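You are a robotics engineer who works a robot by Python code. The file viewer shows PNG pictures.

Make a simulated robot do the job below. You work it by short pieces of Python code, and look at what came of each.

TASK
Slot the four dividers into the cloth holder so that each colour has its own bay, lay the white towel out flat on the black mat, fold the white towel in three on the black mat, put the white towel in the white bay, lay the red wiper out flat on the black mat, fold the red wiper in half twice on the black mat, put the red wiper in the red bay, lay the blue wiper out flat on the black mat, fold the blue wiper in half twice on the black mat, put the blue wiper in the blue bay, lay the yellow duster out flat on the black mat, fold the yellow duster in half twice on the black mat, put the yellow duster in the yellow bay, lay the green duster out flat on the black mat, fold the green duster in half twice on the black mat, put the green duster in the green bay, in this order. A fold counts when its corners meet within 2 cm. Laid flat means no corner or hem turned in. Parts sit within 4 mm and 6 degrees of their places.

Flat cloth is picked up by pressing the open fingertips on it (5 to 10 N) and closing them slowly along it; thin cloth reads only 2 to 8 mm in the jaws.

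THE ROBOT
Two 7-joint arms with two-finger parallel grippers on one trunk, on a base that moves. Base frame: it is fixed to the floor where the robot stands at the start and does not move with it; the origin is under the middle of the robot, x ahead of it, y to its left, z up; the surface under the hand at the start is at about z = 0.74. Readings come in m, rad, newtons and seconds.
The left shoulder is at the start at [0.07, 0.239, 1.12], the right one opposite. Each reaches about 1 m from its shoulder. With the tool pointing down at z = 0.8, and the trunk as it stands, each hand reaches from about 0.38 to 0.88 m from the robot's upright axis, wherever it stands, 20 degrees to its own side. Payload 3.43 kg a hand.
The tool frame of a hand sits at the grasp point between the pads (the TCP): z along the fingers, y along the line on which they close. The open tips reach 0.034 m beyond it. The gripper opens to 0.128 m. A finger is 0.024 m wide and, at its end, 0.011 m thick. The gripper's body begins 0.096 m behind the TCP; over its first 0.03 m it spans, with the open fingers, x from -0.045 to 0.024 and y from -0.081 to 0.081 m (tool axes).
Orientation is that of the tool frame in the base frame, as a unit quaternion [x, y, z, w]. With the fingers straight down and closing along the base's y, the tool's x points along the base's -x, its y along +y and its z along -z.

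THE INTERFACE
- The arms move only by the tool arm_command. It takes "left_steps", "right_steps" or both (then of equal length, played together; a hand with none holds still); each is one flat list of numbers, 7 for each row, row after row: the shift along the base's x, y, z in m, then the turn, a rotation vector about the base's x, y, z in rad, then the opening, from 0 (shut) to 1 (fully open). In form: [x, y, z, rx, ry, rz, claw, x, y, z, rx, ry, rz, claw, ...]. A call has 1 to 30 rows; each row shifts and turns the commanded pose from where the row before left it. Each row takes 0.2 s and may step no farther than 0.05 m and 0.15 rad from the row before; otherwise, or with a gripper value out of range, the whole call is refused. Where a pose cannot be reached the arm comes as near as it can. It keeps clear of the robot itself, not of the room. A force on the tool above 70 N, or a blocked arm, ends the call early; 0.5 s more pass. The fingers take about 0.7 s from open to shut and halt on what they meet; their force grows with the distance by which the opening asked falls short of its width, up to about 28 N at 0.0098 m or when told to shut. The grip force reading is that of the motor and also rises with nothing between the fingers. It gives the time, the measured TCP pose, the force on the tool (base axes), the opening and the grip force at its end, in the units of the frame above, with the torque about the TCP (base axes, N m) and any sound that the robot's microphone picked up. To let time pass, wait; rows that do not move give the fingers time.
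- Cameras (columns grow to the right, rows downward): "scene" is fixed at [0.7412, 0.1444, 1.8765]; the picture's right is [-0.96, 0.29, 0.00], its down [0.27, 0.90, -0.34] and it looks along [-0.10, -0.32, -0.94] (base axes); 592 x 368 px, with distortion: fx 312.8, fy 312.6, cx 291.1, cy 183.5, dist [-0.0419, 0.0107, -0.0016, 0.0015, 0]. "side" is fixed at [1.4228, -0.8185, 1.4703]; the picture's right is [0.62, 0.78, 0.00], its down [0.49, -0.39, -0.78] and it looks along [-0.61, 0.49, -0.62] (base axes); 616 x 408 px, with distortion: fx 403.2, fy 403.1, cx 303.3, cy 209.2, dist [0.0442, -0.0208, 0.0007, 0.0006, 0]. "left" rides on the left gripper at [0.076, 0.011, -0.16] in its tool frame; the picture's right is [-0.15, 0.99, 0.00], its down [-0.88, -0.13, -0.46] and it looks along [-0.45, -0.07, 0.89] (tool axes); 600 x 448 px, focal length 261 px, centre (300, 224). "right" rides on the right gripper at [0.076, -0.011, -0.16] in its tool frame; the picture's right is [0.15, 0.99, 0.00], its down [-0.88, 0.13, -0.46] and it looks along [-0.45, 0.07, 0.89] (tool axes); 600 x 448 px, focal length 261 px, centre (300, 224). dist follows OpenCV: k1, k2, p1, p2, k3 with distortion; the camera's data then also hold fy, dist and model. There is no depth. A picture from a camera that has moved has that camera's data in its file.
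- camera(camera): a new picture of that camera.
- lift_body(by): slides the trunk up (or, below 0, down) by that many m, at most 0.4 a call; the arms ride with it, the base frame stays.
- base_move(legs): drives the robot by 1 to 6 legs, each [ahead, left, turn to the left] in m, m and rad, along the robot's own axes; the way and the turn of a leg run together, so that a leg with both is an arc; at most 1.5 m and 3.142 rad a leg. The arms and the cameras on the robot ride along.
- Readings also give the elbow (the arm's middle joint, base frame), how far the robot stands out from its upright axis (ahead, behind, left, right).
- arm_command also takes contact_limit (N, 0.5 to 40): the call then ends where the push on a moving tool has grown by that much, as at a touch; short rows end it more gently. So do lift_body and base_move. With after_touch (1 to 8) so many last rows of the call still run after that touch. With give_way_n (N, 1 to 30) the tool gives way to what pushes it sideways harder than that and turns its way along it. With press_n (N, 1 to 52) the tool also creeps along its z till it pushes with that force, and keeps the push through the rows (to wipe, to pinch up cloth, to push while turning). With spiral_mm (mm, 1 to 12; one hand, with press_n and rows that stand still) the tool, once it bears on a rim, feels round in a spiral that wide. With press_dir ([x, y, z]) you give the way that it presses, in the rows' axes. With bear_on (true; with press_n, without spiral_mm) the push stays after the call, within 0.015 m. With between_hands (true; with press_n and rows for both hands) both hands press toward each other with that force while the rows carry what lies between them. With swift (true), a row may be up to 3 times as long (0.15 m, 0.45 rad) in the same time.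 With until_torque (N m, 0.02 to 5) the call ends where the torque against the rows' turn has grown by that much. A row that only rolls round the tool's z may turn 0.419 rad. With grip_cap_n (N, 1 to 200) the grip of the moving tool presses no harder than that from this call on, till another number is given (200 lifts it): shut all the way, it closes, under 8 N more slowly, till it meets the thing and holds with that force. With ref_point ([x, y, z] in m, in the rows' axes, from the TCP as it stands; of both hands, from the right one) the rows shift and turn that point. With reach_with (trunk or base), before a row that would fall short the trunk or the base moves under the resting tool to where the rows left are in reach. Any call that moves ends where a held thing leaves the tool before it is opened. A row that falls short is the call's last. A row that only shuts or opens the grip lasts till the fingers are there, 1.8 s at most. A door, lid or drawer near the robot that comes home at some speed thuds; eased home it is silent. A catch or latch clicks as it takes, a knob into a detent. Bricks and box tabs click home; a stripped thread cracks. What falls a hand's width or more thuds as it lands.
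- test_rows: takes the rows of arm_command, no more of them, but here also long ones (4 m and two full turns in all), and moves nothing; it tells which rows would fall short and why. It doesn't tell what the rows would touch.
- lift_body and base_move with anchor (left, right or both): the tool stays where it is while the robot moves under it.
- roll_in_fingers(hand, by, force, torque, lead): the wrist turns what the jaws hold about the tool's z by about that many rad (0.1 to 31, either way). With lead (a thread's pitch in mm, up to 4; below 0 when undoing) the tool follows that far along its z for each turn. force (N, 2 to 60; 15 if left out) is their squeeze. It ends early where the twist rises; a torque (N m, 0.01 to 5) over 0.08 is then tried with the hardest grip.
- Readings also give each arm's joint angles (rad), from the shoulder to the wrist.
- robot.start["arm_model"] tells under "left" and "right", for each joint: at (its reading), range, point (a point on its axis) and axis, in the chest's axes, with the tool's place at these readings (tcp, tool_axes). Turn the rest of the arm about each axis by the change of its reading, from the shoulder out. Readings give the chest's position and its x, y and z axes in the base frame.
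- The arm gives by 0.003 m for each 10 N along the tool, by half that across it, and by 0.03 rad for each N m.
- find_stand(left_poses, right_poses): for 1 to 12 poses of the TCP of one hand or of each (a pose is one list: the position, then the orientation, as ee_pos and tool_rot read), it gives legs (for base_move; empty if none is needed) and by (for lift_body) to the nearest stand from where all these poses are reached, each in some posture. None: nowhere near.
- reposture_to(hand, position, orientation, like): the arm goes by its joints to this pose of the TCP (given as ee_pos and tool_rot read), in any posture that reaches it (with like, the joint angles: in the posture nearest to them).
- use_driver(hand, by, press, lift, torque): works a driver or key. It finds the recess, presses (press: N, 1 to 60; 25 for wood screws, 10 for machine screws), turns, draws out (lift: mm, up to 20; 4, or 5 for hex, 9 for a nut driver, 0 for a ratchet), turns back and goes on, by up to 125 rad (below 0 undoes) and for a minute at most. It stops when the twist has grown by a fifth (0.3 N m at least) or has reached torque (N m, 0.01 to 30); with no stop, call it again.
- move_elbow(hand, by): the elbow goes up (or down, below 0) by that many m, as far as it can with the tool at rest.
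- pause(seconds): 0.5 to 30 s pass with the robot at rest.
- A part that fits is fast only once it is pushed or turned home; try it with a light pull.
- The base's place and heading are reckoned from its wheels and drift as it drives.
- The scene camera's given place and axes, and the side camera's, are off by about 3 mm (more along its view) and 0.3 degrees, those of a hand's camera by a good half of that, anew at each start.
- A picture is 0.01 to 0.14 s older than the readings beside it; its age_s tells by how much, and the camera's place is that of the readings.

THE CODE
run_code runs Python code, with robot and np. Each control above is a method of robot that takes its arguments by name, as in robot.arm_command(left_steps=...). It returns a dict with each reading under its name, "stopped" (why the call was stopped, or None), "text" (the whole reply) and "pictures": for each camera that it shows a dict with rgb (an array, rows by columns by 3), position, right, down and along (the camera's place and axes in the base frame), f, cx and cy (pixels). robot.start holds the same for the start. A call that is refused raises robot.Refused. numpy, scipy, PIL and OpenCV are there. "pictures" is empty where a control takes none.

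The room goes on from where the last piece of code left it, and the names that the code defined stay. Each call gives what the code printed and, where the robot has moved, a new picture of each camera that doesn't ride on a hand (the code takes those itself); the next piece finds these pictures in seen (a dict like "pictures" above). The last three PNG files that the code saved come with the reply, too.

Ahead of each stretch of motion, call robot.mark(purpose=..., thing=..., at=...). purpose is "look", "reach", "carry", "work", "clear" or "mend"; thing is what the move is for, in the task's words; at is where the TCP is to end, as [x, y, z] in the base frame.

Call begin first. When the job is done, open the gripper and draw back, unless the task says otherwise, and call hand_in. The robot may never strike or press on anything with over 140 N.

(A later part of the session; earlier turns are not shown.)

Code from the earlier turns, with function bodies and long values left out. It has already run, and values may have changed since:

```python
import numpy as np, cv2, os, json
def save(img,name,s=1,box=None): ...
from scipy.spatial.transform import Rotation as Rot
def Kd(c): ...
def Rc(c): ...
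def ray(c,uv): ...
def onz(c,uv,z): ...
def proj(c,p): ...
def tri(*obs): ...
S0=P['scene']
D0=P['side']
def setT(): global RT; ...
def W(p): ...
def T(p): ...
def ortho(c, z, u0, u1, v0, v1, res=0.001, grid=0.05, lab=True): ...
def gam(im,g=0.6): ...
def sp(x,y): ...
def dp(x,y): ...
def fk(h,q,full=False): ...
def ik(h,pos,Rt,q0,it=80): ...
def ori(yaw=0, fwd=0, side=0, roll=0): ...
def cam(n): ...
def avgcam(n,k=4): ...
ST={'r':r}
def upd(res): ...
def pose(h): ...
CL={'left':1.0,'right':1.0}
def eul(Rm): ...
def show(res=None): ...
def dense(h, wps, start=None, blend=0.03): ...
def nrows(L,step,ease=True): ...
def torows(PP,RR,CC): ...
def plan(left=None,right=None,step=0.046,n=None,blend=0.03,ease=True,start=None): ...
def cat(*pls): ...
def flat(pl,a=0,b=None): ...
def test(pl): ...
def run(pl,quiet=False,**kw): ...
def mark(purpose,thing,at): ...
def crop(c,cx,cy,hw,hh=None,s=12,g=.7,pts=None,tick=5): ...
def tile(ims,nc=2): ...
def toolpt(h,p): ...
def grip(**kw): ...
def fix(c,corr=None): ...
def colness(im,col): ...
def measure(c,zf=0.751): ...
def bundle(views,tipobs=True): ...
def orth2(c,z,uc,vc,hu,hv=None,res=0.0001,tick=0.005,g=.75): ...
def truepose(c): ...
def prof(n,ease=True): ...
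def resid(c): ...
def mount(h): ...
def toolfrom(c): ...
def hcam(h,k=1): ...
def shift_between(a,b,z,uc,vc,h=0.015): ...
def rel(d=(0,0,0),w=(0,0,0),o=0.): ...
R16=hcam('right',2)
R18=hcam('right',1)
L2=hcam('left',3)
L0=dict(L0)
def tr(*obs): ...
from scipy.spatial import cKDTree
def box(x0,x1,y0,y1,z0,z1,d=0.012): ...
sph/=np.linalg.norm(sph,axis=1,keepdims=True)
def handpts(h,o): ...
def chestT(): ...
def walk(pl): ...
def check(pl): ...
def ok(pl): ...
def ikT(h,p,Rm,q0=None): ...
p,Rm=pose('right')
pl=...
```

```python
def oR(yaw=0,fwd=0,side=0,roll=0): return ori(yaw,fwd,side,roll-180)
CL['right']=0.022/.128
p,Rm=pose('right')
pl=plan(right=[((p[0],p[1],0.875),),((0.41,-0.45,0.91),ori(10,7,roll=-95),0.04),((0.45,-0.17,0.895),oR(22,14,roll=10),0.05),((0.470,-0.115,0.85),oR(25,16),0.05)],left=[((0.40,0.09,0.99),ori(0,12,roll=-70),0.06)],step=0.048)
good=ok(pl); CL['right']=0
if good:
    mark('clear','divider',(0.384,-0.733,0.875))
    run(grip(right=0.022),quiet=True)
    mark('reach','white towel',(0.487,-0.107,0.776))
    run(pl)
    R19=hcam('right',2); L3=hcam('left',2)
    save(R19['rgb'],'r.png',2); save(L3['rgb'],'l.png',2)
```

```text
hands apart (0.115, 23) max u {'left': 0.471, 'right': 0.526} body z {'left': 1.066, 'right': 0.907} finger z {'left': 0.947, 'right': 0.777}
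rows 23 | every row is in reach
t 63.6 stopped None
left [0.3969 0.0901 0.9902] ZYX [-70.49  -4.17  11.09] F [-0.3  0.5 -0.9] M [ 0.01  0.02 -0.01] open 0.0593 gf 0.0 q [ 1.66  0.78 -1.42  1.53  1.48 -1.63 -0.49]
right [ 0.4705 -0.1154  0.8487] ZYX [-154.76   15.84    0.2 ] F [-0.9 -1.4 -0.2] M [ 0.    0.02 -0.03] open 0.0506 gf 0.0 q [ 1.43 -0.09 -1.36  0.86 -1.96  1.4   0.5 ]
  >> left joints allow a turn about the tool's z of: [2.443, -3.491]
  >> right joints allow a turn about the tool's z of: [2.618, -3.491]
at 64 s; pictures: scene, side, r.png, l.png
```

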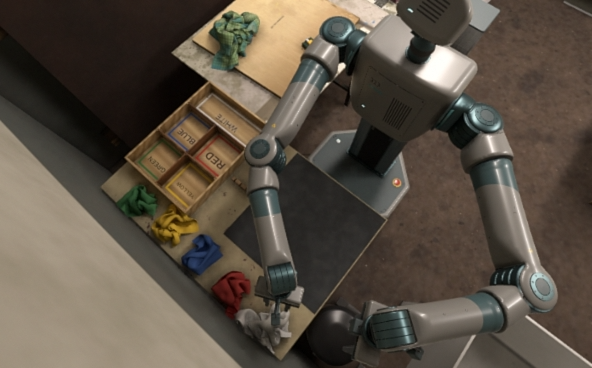

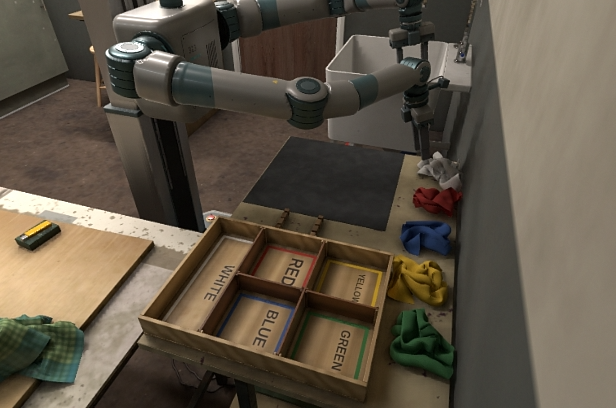

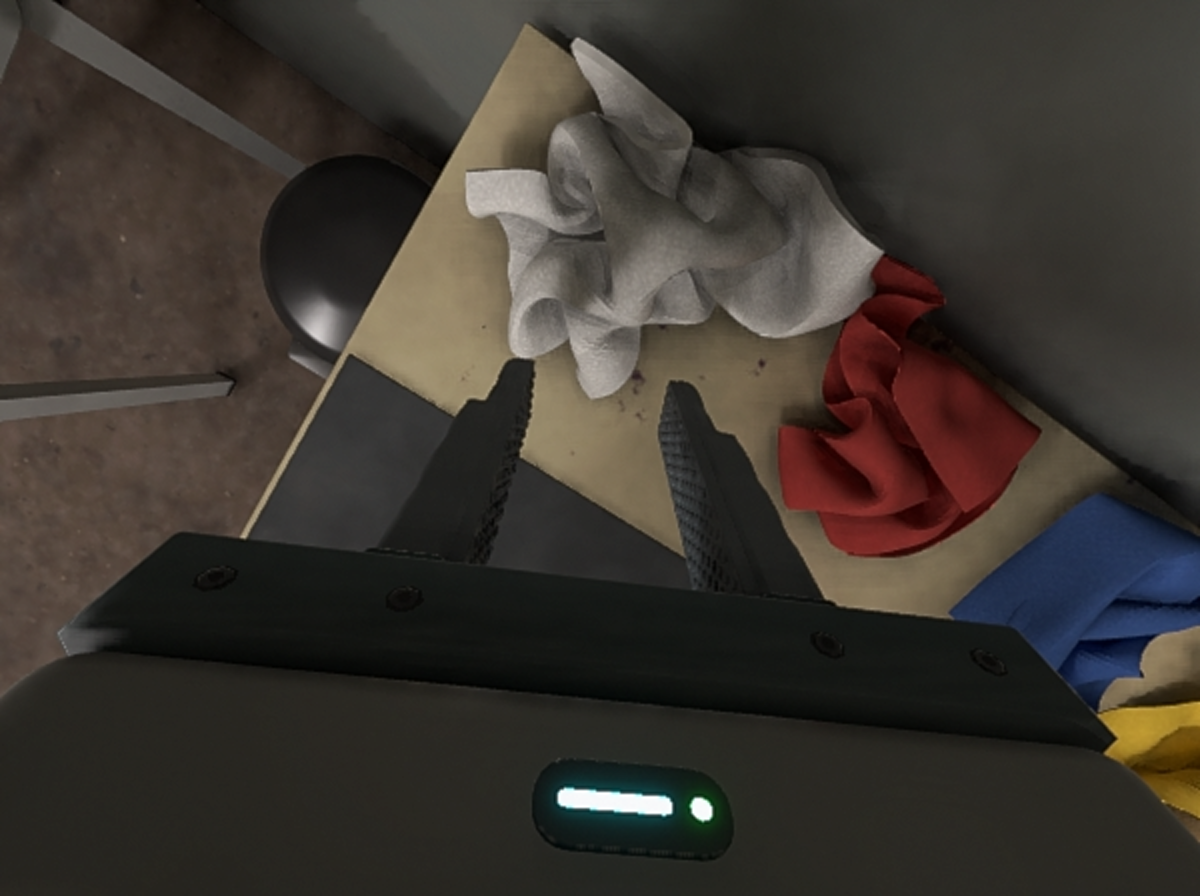

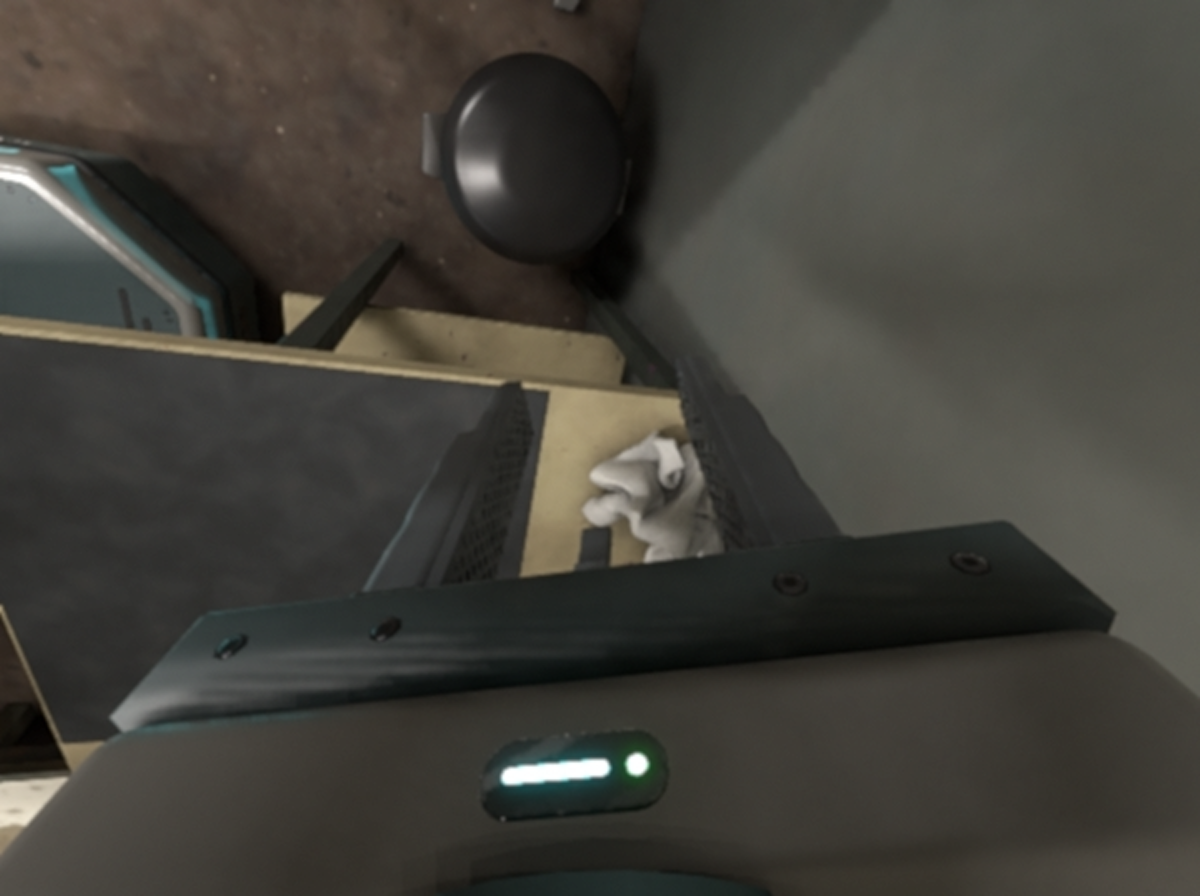

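```python
print('B',tr((R19,(296,199)),(R16,(330,90))))
print('B side',tr((R19,(319,178)),(R16,(355,106))))
print('A',tr((R19,(233,85)),(L2,(323,263.5)),(L3,(338,220))),tr((R19,(233,85)),(L2,(323,263.5)),(S0,(291,337))))
print('A2',tr((R19,(234,108)),(L2,(317,254)),(S0,(291,332))))
print('C',tr((R19,(288,19)),(L0,(369,257)),(S0,(274,353))))
print('D',tr((R19,(442,126)),(R16,(462,199))))
save(tile([orth2(R19,0.755,0.53,-0.11,0.09,0.11,res=0.00025,tick=0.02,g=.9),orth2(R16,0.755,0.53,-0.11,0.09,0.11,res=0.00025,tick=0.02,g=.9)]),'a.png')
```

```text
B (array([ 0.4723, -0.1146,  0.7611]), [1.51, 1.98])
B side (array([ 0.5032, -0.125 ,  0.729 ]), [2.29, 2.77])
A (array([ 0.5284, -0.0141,  0.7748]), [1.67, 1.2, 2.1]) (array([ 0.5282, -0.0143,  0.7717]), [1.47, 0.25, 0.52])
A2 (array([ 0.5153, -0.0225,  0.7579]), [3.97, 0.75, 1.27])
C (array([ 0.6011, -0.0245,  0.7654]), [1.16, 0.61, 0.63])
D (array([ 0.5874, -0.175 ,  0.813 ]), [1.24, 1.11])
at 64 s; pictures: a.png
```

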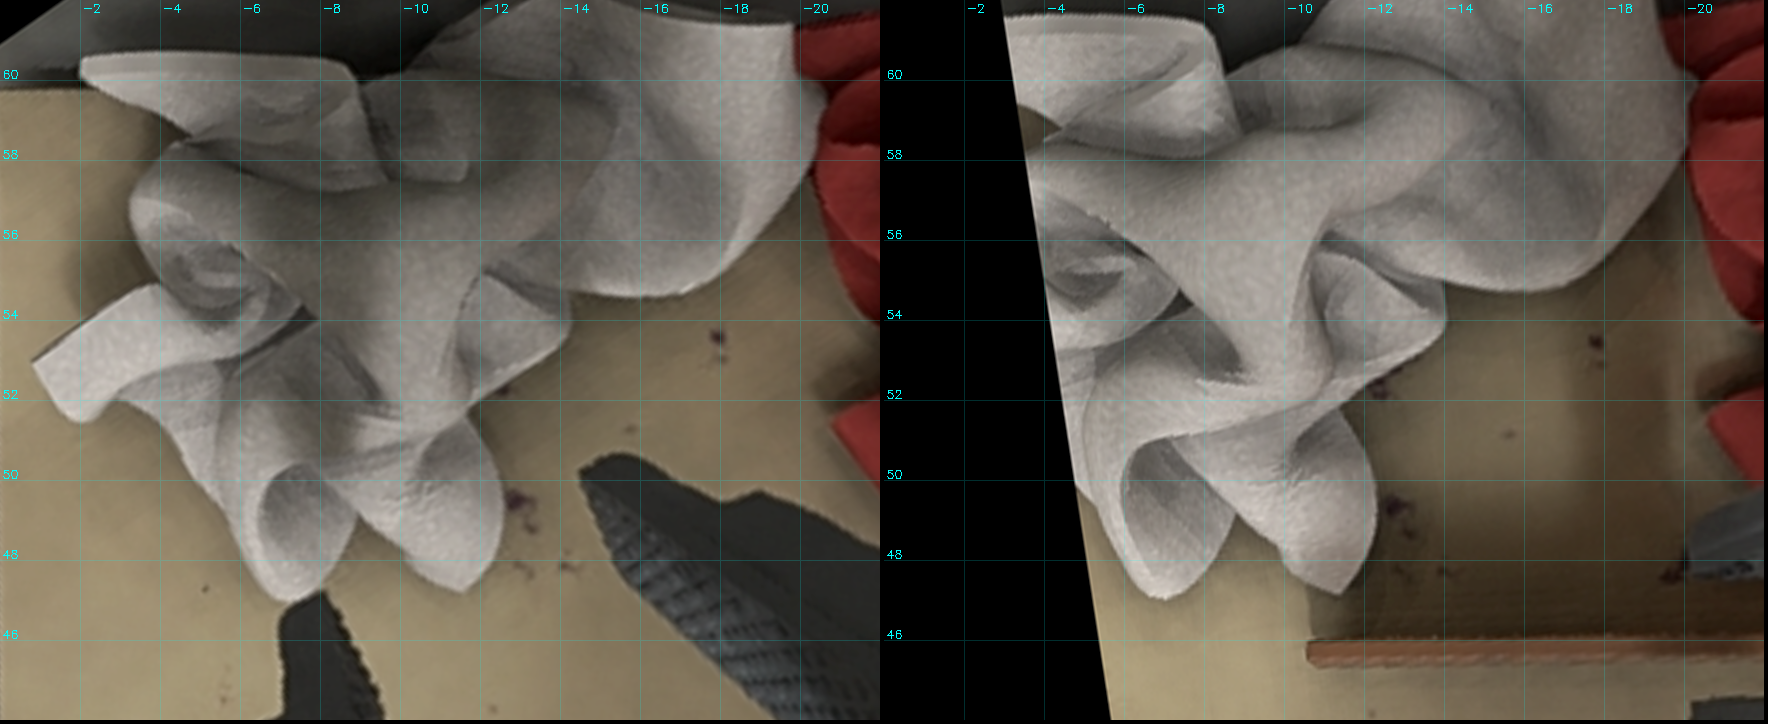

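```python
def tcp(tip,Rm): return np.array(tip,float)-0.034*Rm[:,2]
def tip(h): p,Rm=pose(h); return p+0.034*Rm[:,2]
o=oR(25,16)
run(plan(right=[(tcp((0.485,-0.114,0.757),o),o,0.032)],step=0.025),quiet=True)
run({'right':[rel((0,0,-0.004),o=0.032)]*5},contact_limit=4)
print('tip',tip('right'))
R20=hcam('right'); print(R20['tool'][0]+0.034*R20['tool'][1][:,2])
save(R20['rgb'],'r.png',2)
```

```text
t 66.3 stopped stopped in row 5 (right hand): the force on the tool changed by as much as was asked; the commanded pose now lies on the row's line, as far along as the tool got
left [0.3972 0.0899 0.9899] ZYX [-70.49  -4.17  11.09] F [-0.3  0.2  0.4] M [ 0.03  0.01 -0.03] open 0.0593 gf 0.0 q [ 1.66  0.78 -1.42  1.53  1.48 -1.63 -0.49]
right [ 0.4756 -0.1173  0.7764] ZYX [-154.74   16.27   -0.09] F [ 1.3 -0.2  0.7] M [ 0.02 -0.02  0.03] open 0.0326 gf 0.0 q [ 1.34 -0.11 -1.4   0.78 -2.    1.28  0.46]
  >> right joints allow a turn about the tool's z of: [2.618, -3.491]
  >> stopped in row 5 (right hand): the force on the tool changed by as much as was asked; the commanded pose now lies on the row's line, as far along as the tool got
tip [ 0.4842 -0.1132  0.7438]
[ 0.4837 -0.1125  0.7425]
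at 66 s; pictures: scene, side, r.png
```

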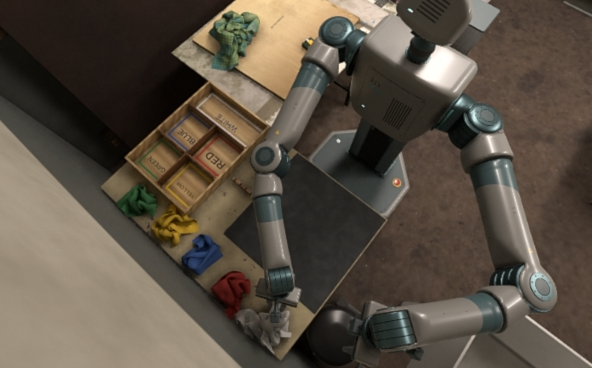

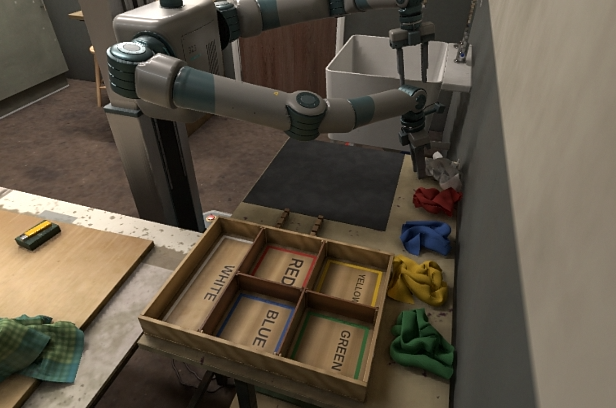

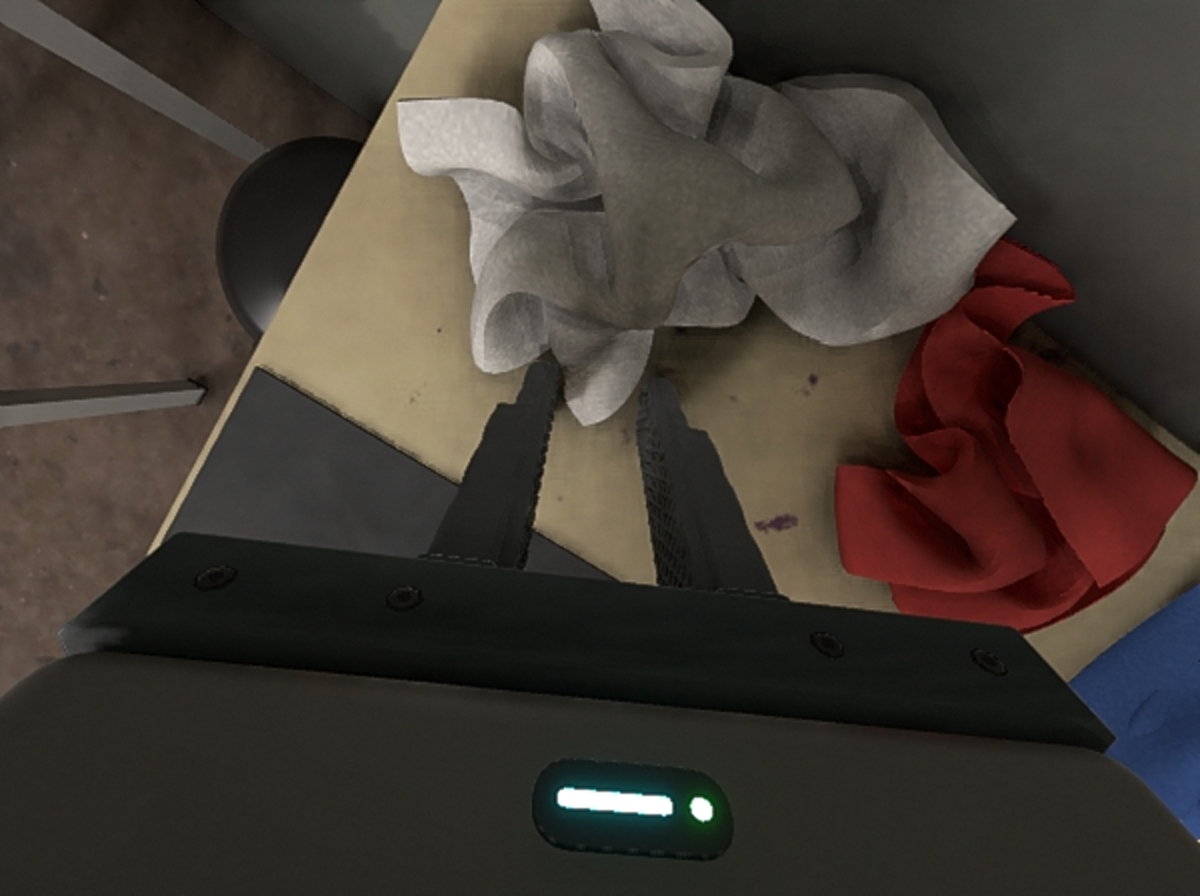

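```python
run({'right':[rel(o=0.022),rel(o=0.012),rel(o=0.0),rel(o=0.0)]})
R21=hcam('right')
mark('work','white towel',(0.40,-0.20,0.83))
p,Rm=pose('right')
run(plan(right=[((p[0]-0.01,p[1]-0.005,p[2]+0.025),),((0.405,-0.19,0.825),oR(35,16))],step=0.028))
R22=hcam('right'); L4=hcam('left',2)
save(tile([R21['rgb'],R22['rgb']]),'r.png',1.5); save(L4['rgb'],'l.png',2)
```

```text
t 68.0 stopped None
left [0.397  0.0899 0.9903] ZYX [-70.59  -4.05  11.05] F [0.6 0.9 0. ] M [ 0.01  0.01 -0.01] open 0.0593 gf 0.0 q [ 1.66  0.78 -1.42  1.53  1.48 -1.63 -0.49]
right [ 0.4759 -0.1174  0.7764] ZYX [-155.18   16.32   -0.25] F [ 0.4 -0.4  0.8] M [-0.03 -0.01 -0.02] open 0.0048 gf 5.9 q [ 1.34 -0.11 -1.4   0.77 -2.    1.28  0.47]
  >> right joints allow a turn about the tool's z of: [2.618, -3.491]
t 69.8 stopped None
left [0.397  0.0904 0.9901] ZYX [-70.38  -4.18  11.09] F [-0.3  0.8  0.3] M [-0.01 -0.    0.  ] open 0.0593 gf 0.1 q [ 1.66  0.78 -1.42  1.53  1.48 -1.63 -0.49]
right [ 0.4038 -0.1907  0.8256] ZYX [-144.72   15.53   -0.11] F [-0.1 -0.2  0. ] M [ 0.01  0.05 -0.03] open 0.0047 gf 5.7 q [ 1.36  0.2  -1.39  1.37 -1.94  1.42  0.54]
  >> right joints allow a turn about the tool's z of: [2.967, -3.491]
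at 70 s; pictures: scene, side, r.png, l.png
```

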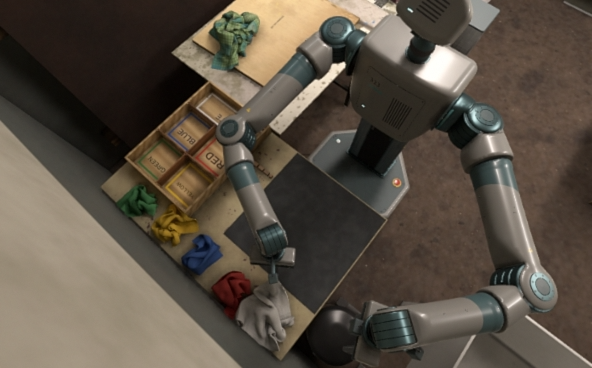

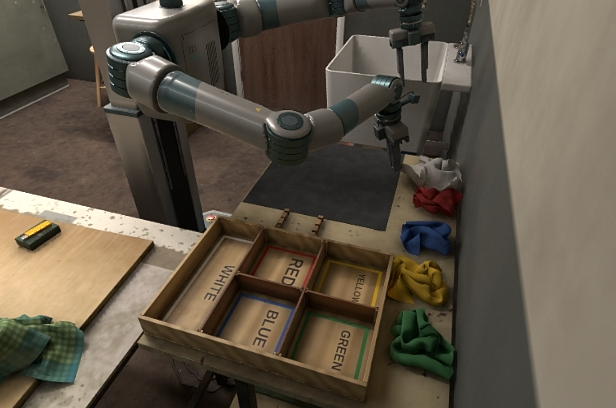

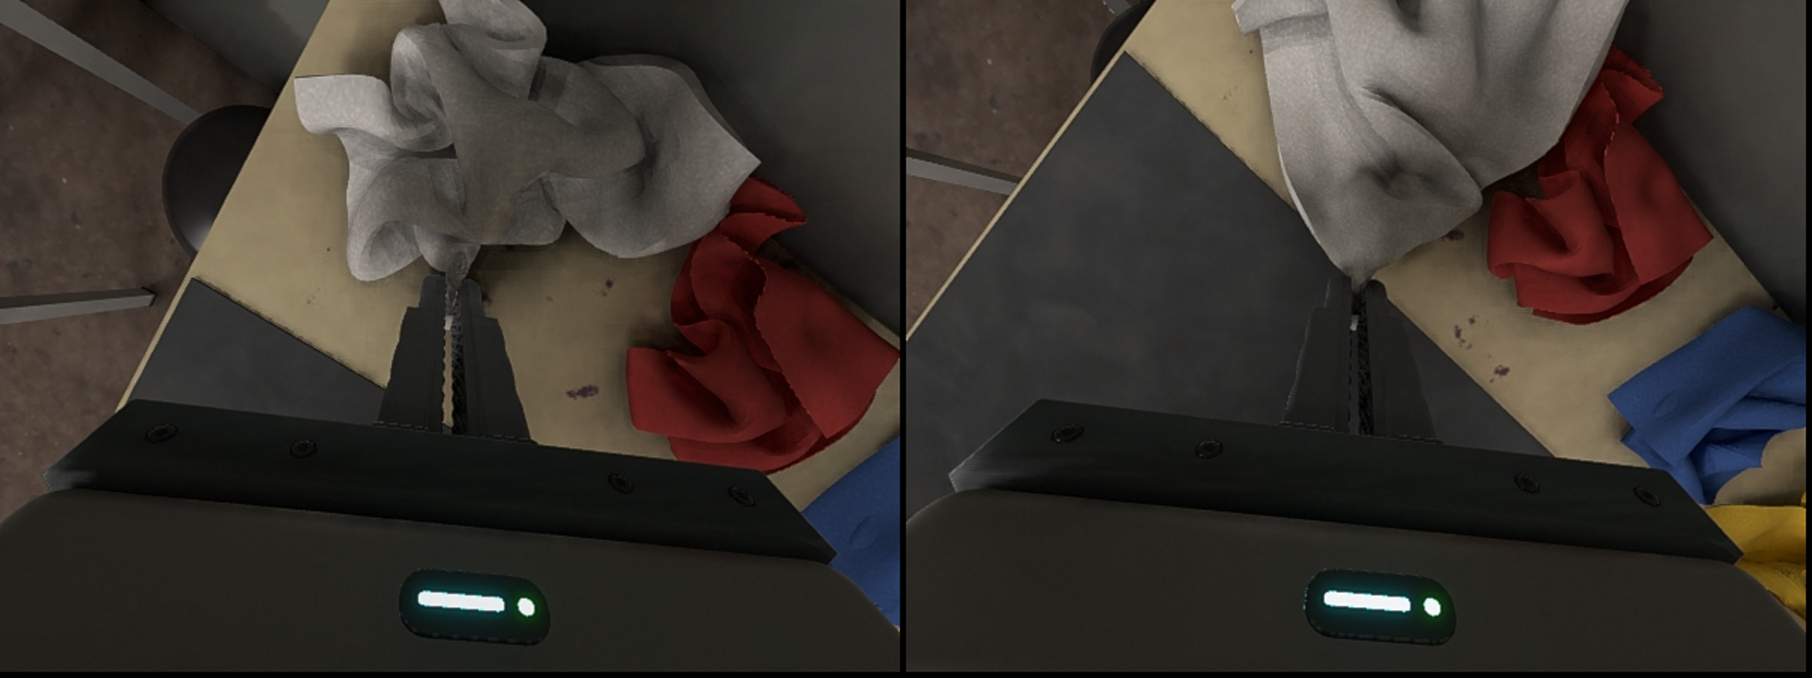

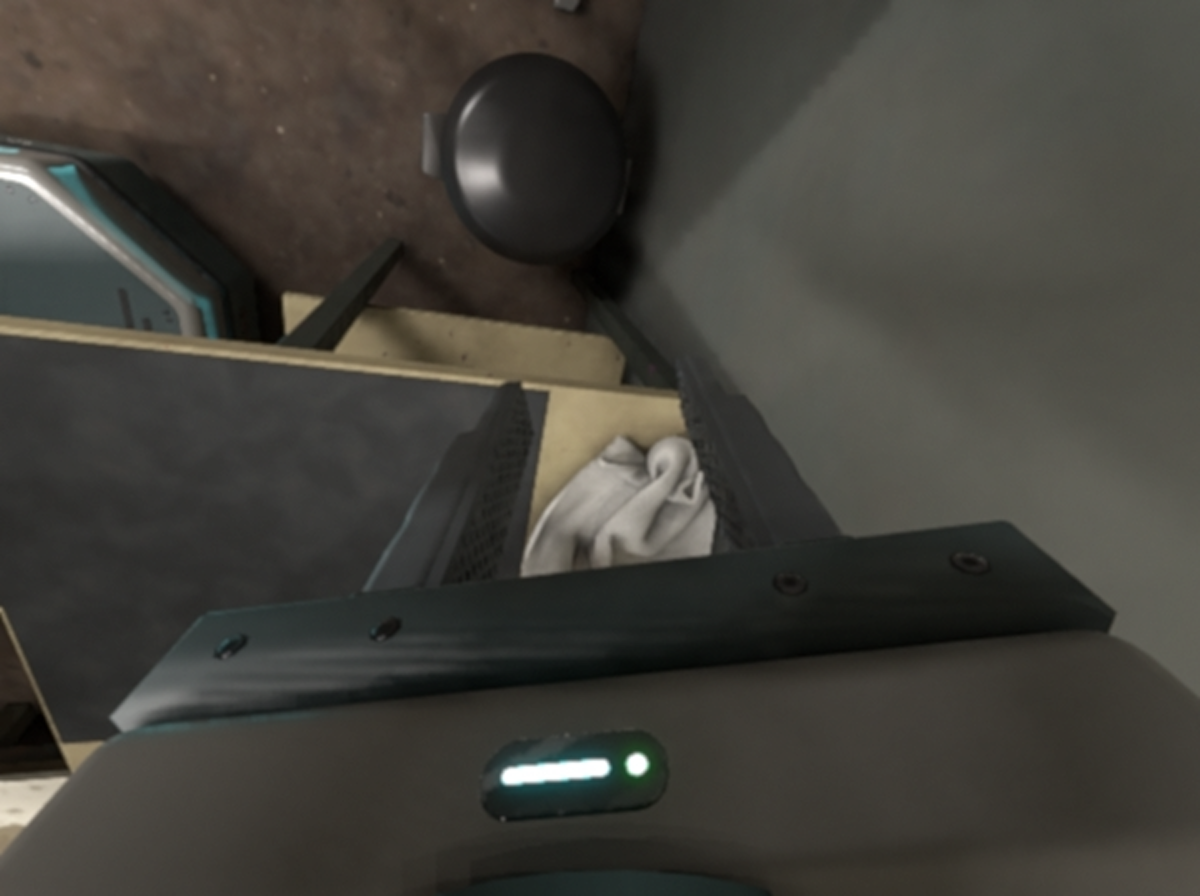

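```python
S=seen['scene']; D=seen['side']
save(tile([crop(S,275,315,40,s=10,g=1),crop(L4,310,250,40,s=10,g=1),crop(R22,245,40,40,s=10,g=1),crop(D,430,165,40,s=10,g=1)],2),'a.png')
```

```text
at 70 s; pictures: a.png
```

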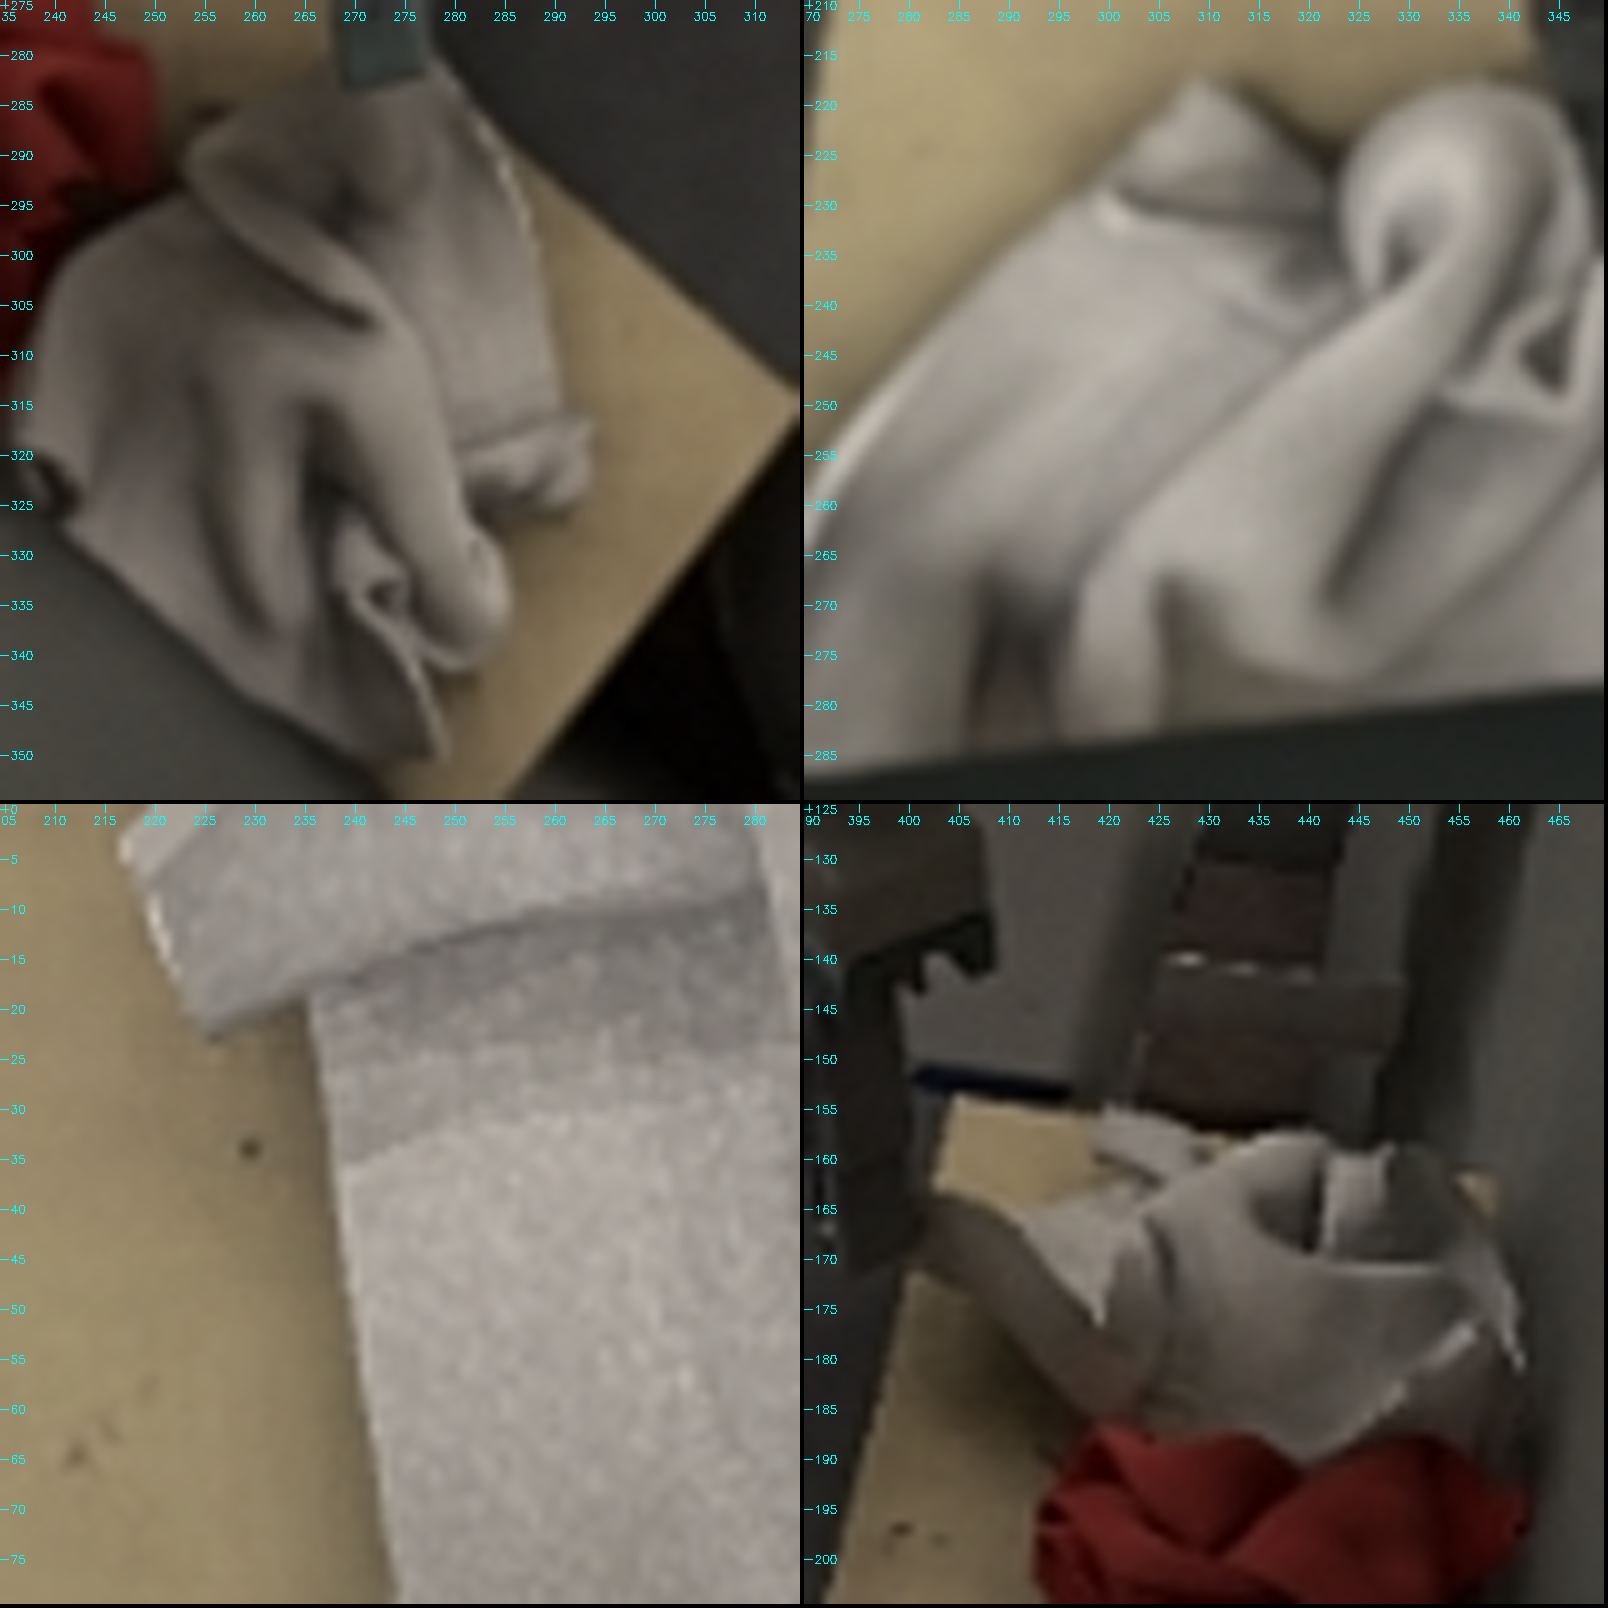

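```python
print(tr((L4,(309,217.5)),(S,(292.5,325))),tr((L4,(300,231)),(S,(293.5,316.5)),(R22,(226,22))),tr((R22,(226,22)),(D,(419,159.5))),tr((R22,(217,4)),(D,(419.5,154.5))),tr((R22,(217,4)),(L4,(309,217.5))))
o=ori(0,14,roll=-100)
pl=plan(left=[(tcp((0.485,-0.005,0.83),o),o,0.05)])
if ok(pl):
    mark('reach','white towel',(0.49,-0.03,0.785))
    run(pl)
    L5=hcam('left',2); save(L5['rgb'],'l.png',2)
```

```text
(array([ 0.4982, -0.0343,  0.7323]), [1.74, 1.02]) (array([ 0.4749, -0.049 ,  0.7608]), [0.31, 0.67, 2.66]) (array([ 0.4725, -0.048 ,  0.7582]), [1.29, 0.29]) (array([ 0.4719, -0.0447,  0.7758]), [3.41, 0.69]) (array([ 0.485 , -0.0279,  0.748 ]), [6.23, 2.55])
hands apart (0.08, 5) max u {'left': 0.538, 'right': 0.458} body z {'left': 0.934, 'right': 0.906} finger z {'left': 0.82, 'right': 0.79}
rows 5 | every row is in reach
t 71.7 stopped None
left [ 0.4758 -0.0059  0.8634] ZYX [-100.1     2.48   13.78] F [0.  0.  0.3] M [-0.    0.01  0.01] open 0.0495 gf 0.0 q [ 1.5   0.52 -1.5   1.27  1.33 -1.4  -1.  ]
right [ 0.4047 -0.1897  0.8253] ZYX [-144.88   15.37   -0.1 ] F [-0.6  1.  -0.3] M [-0.    0.04  0.  ] open 0.0047 gf 5.8 q [ 1.36  0.2  -1.4   1.36 -1.94  1.42  0.54]
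  >> left joints allow a turn about the tool's z of: [1.92, -5.061]
at 72 s; pictures: scene, side, l.png
```

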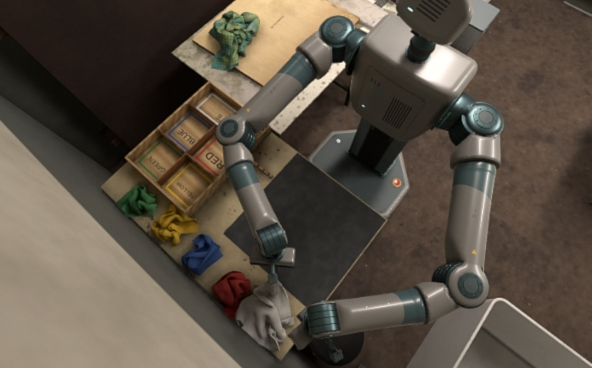

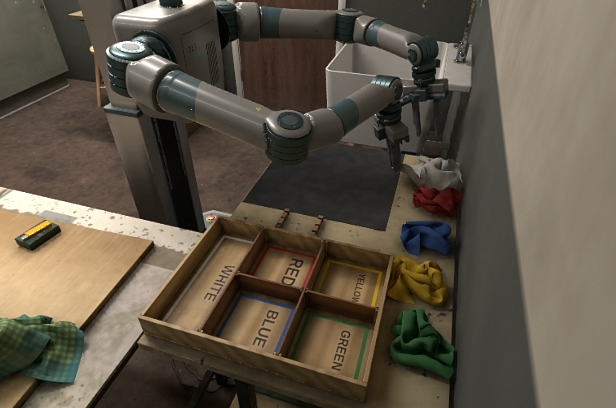

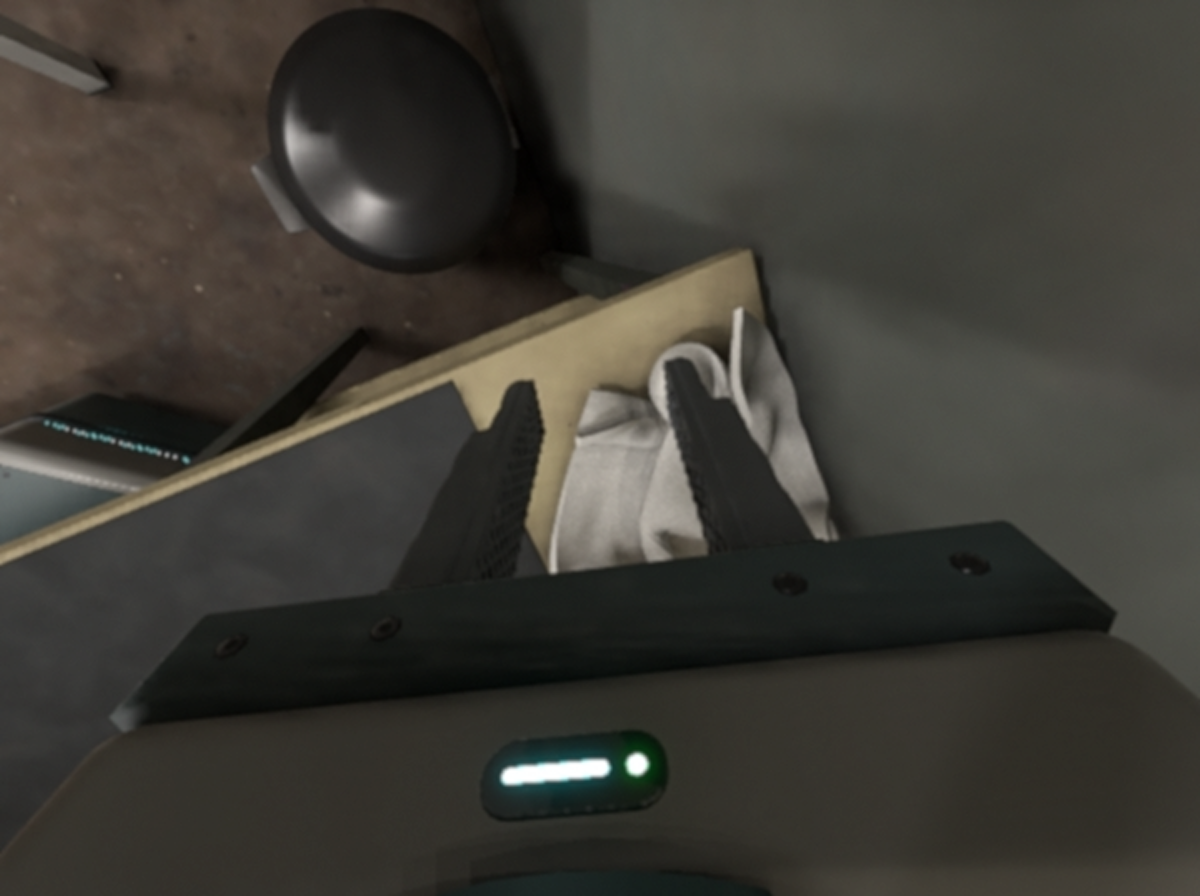

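```python
R23=hcam('right',2)
save(tile([crop(L5,305,220,35,s=12,g=1),crop(R23,250,35,35,s=12,g=1)],2),'a.png')
print(tr((L5,(287.5,220)),(R23,(226,22))),tr((L5,(296,195)),(L4,(309,217.5))))
```

```text
(array([ 0.472 , -0.0494,  0.7609]), [0.13, 0.19]) (array([ 0.4931, -0.0338,  0.7377]), [0.68, 0.43])
at 72 s; pictures: a.png
```

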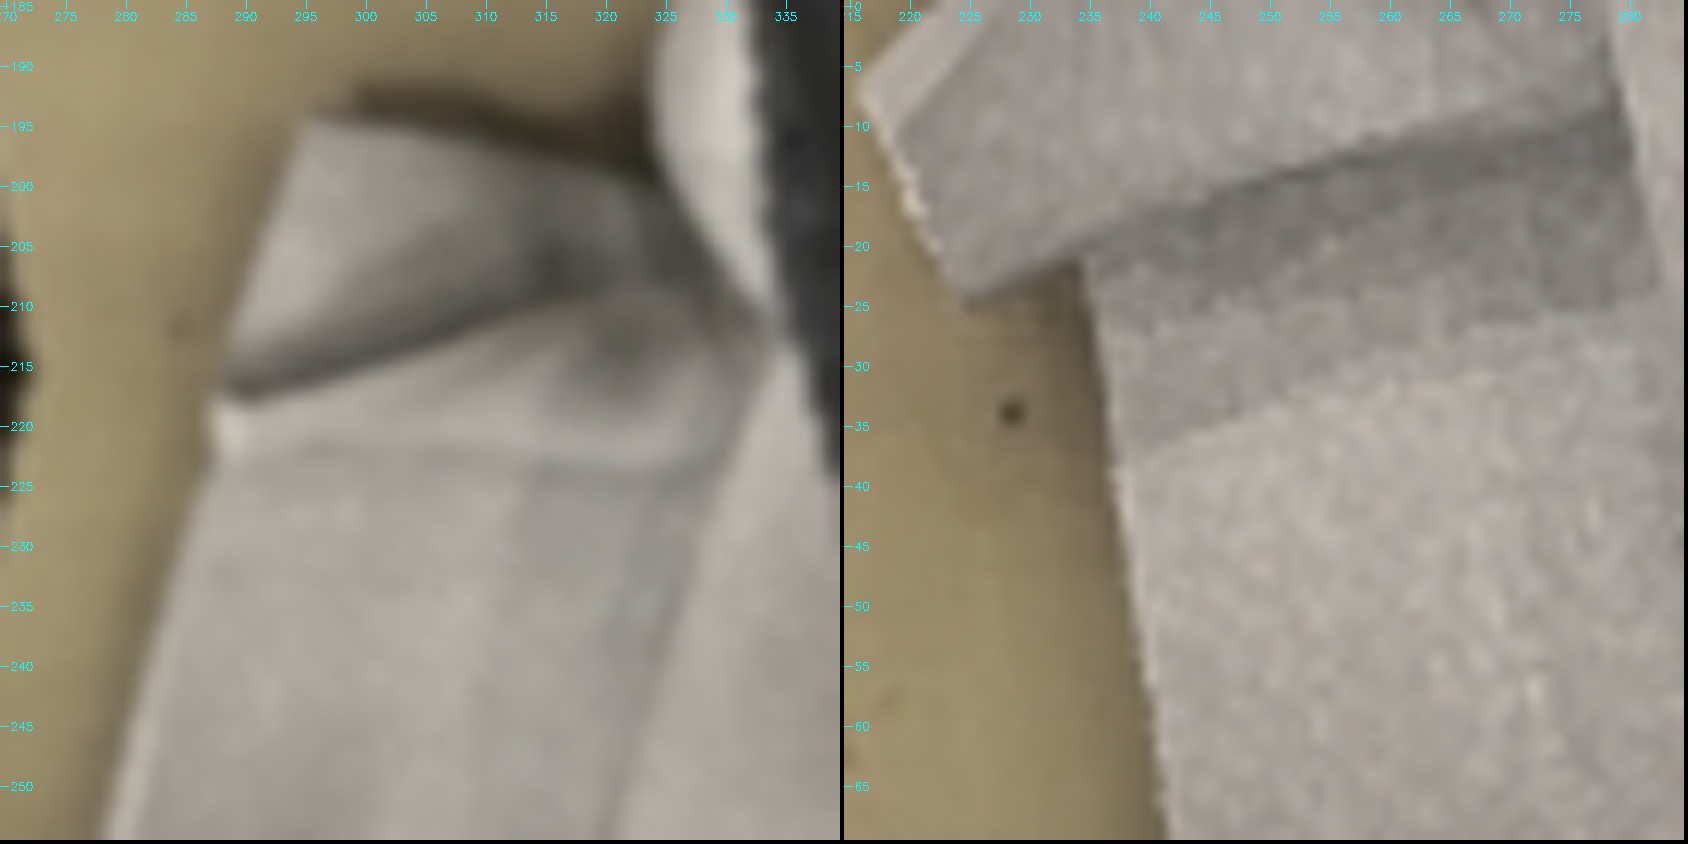

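```python
def epi(c,uv,zs): return np.array([onz(fix(c),uv,z) for z in zs])
zs=[0.74,0.75,0.76,0.77,0.78]
E=np.r_[epi(L5,(295,194),zs),epi(R23,(216,7),zs)]
print(T(E))
S=seen['scene']; D=seen['side']
save(tile([crop(L5,305,215,30,s=14,g=1,pts=proj(fix(L5),E)),crop(R23,235,15,30,s=14,g=1,pts=proj(fix(R23),E)),crop(S,288,320,15,s=28,g=1,pts=proj(S,E)),crop(D,422,160,15,s=28,g=1,pts=proj(D,E))],2),'a.png')
```

```text
[[ 0.4918 -0.0321  0.74  ]
 [ 0.4907 -0.0287  0.75  ]
 [ 0.4897 -0.0252  0.76  ]
 [ 0.4886 -0.0217  0.77  ]
 [ 0.4875 -0.0183  0.78  ]
 [ 0.4792 -0.0261  0.74  ]
 [ 0.477  -0.0314  0.75  ]
 [ 0.4748 -0.0367  0.76  ]
 [ 0.4727 -0.042   0.77  ]
 [ 0.4705 -0.0473  0.78  ]]
at 72 s; pictures: a.png
```

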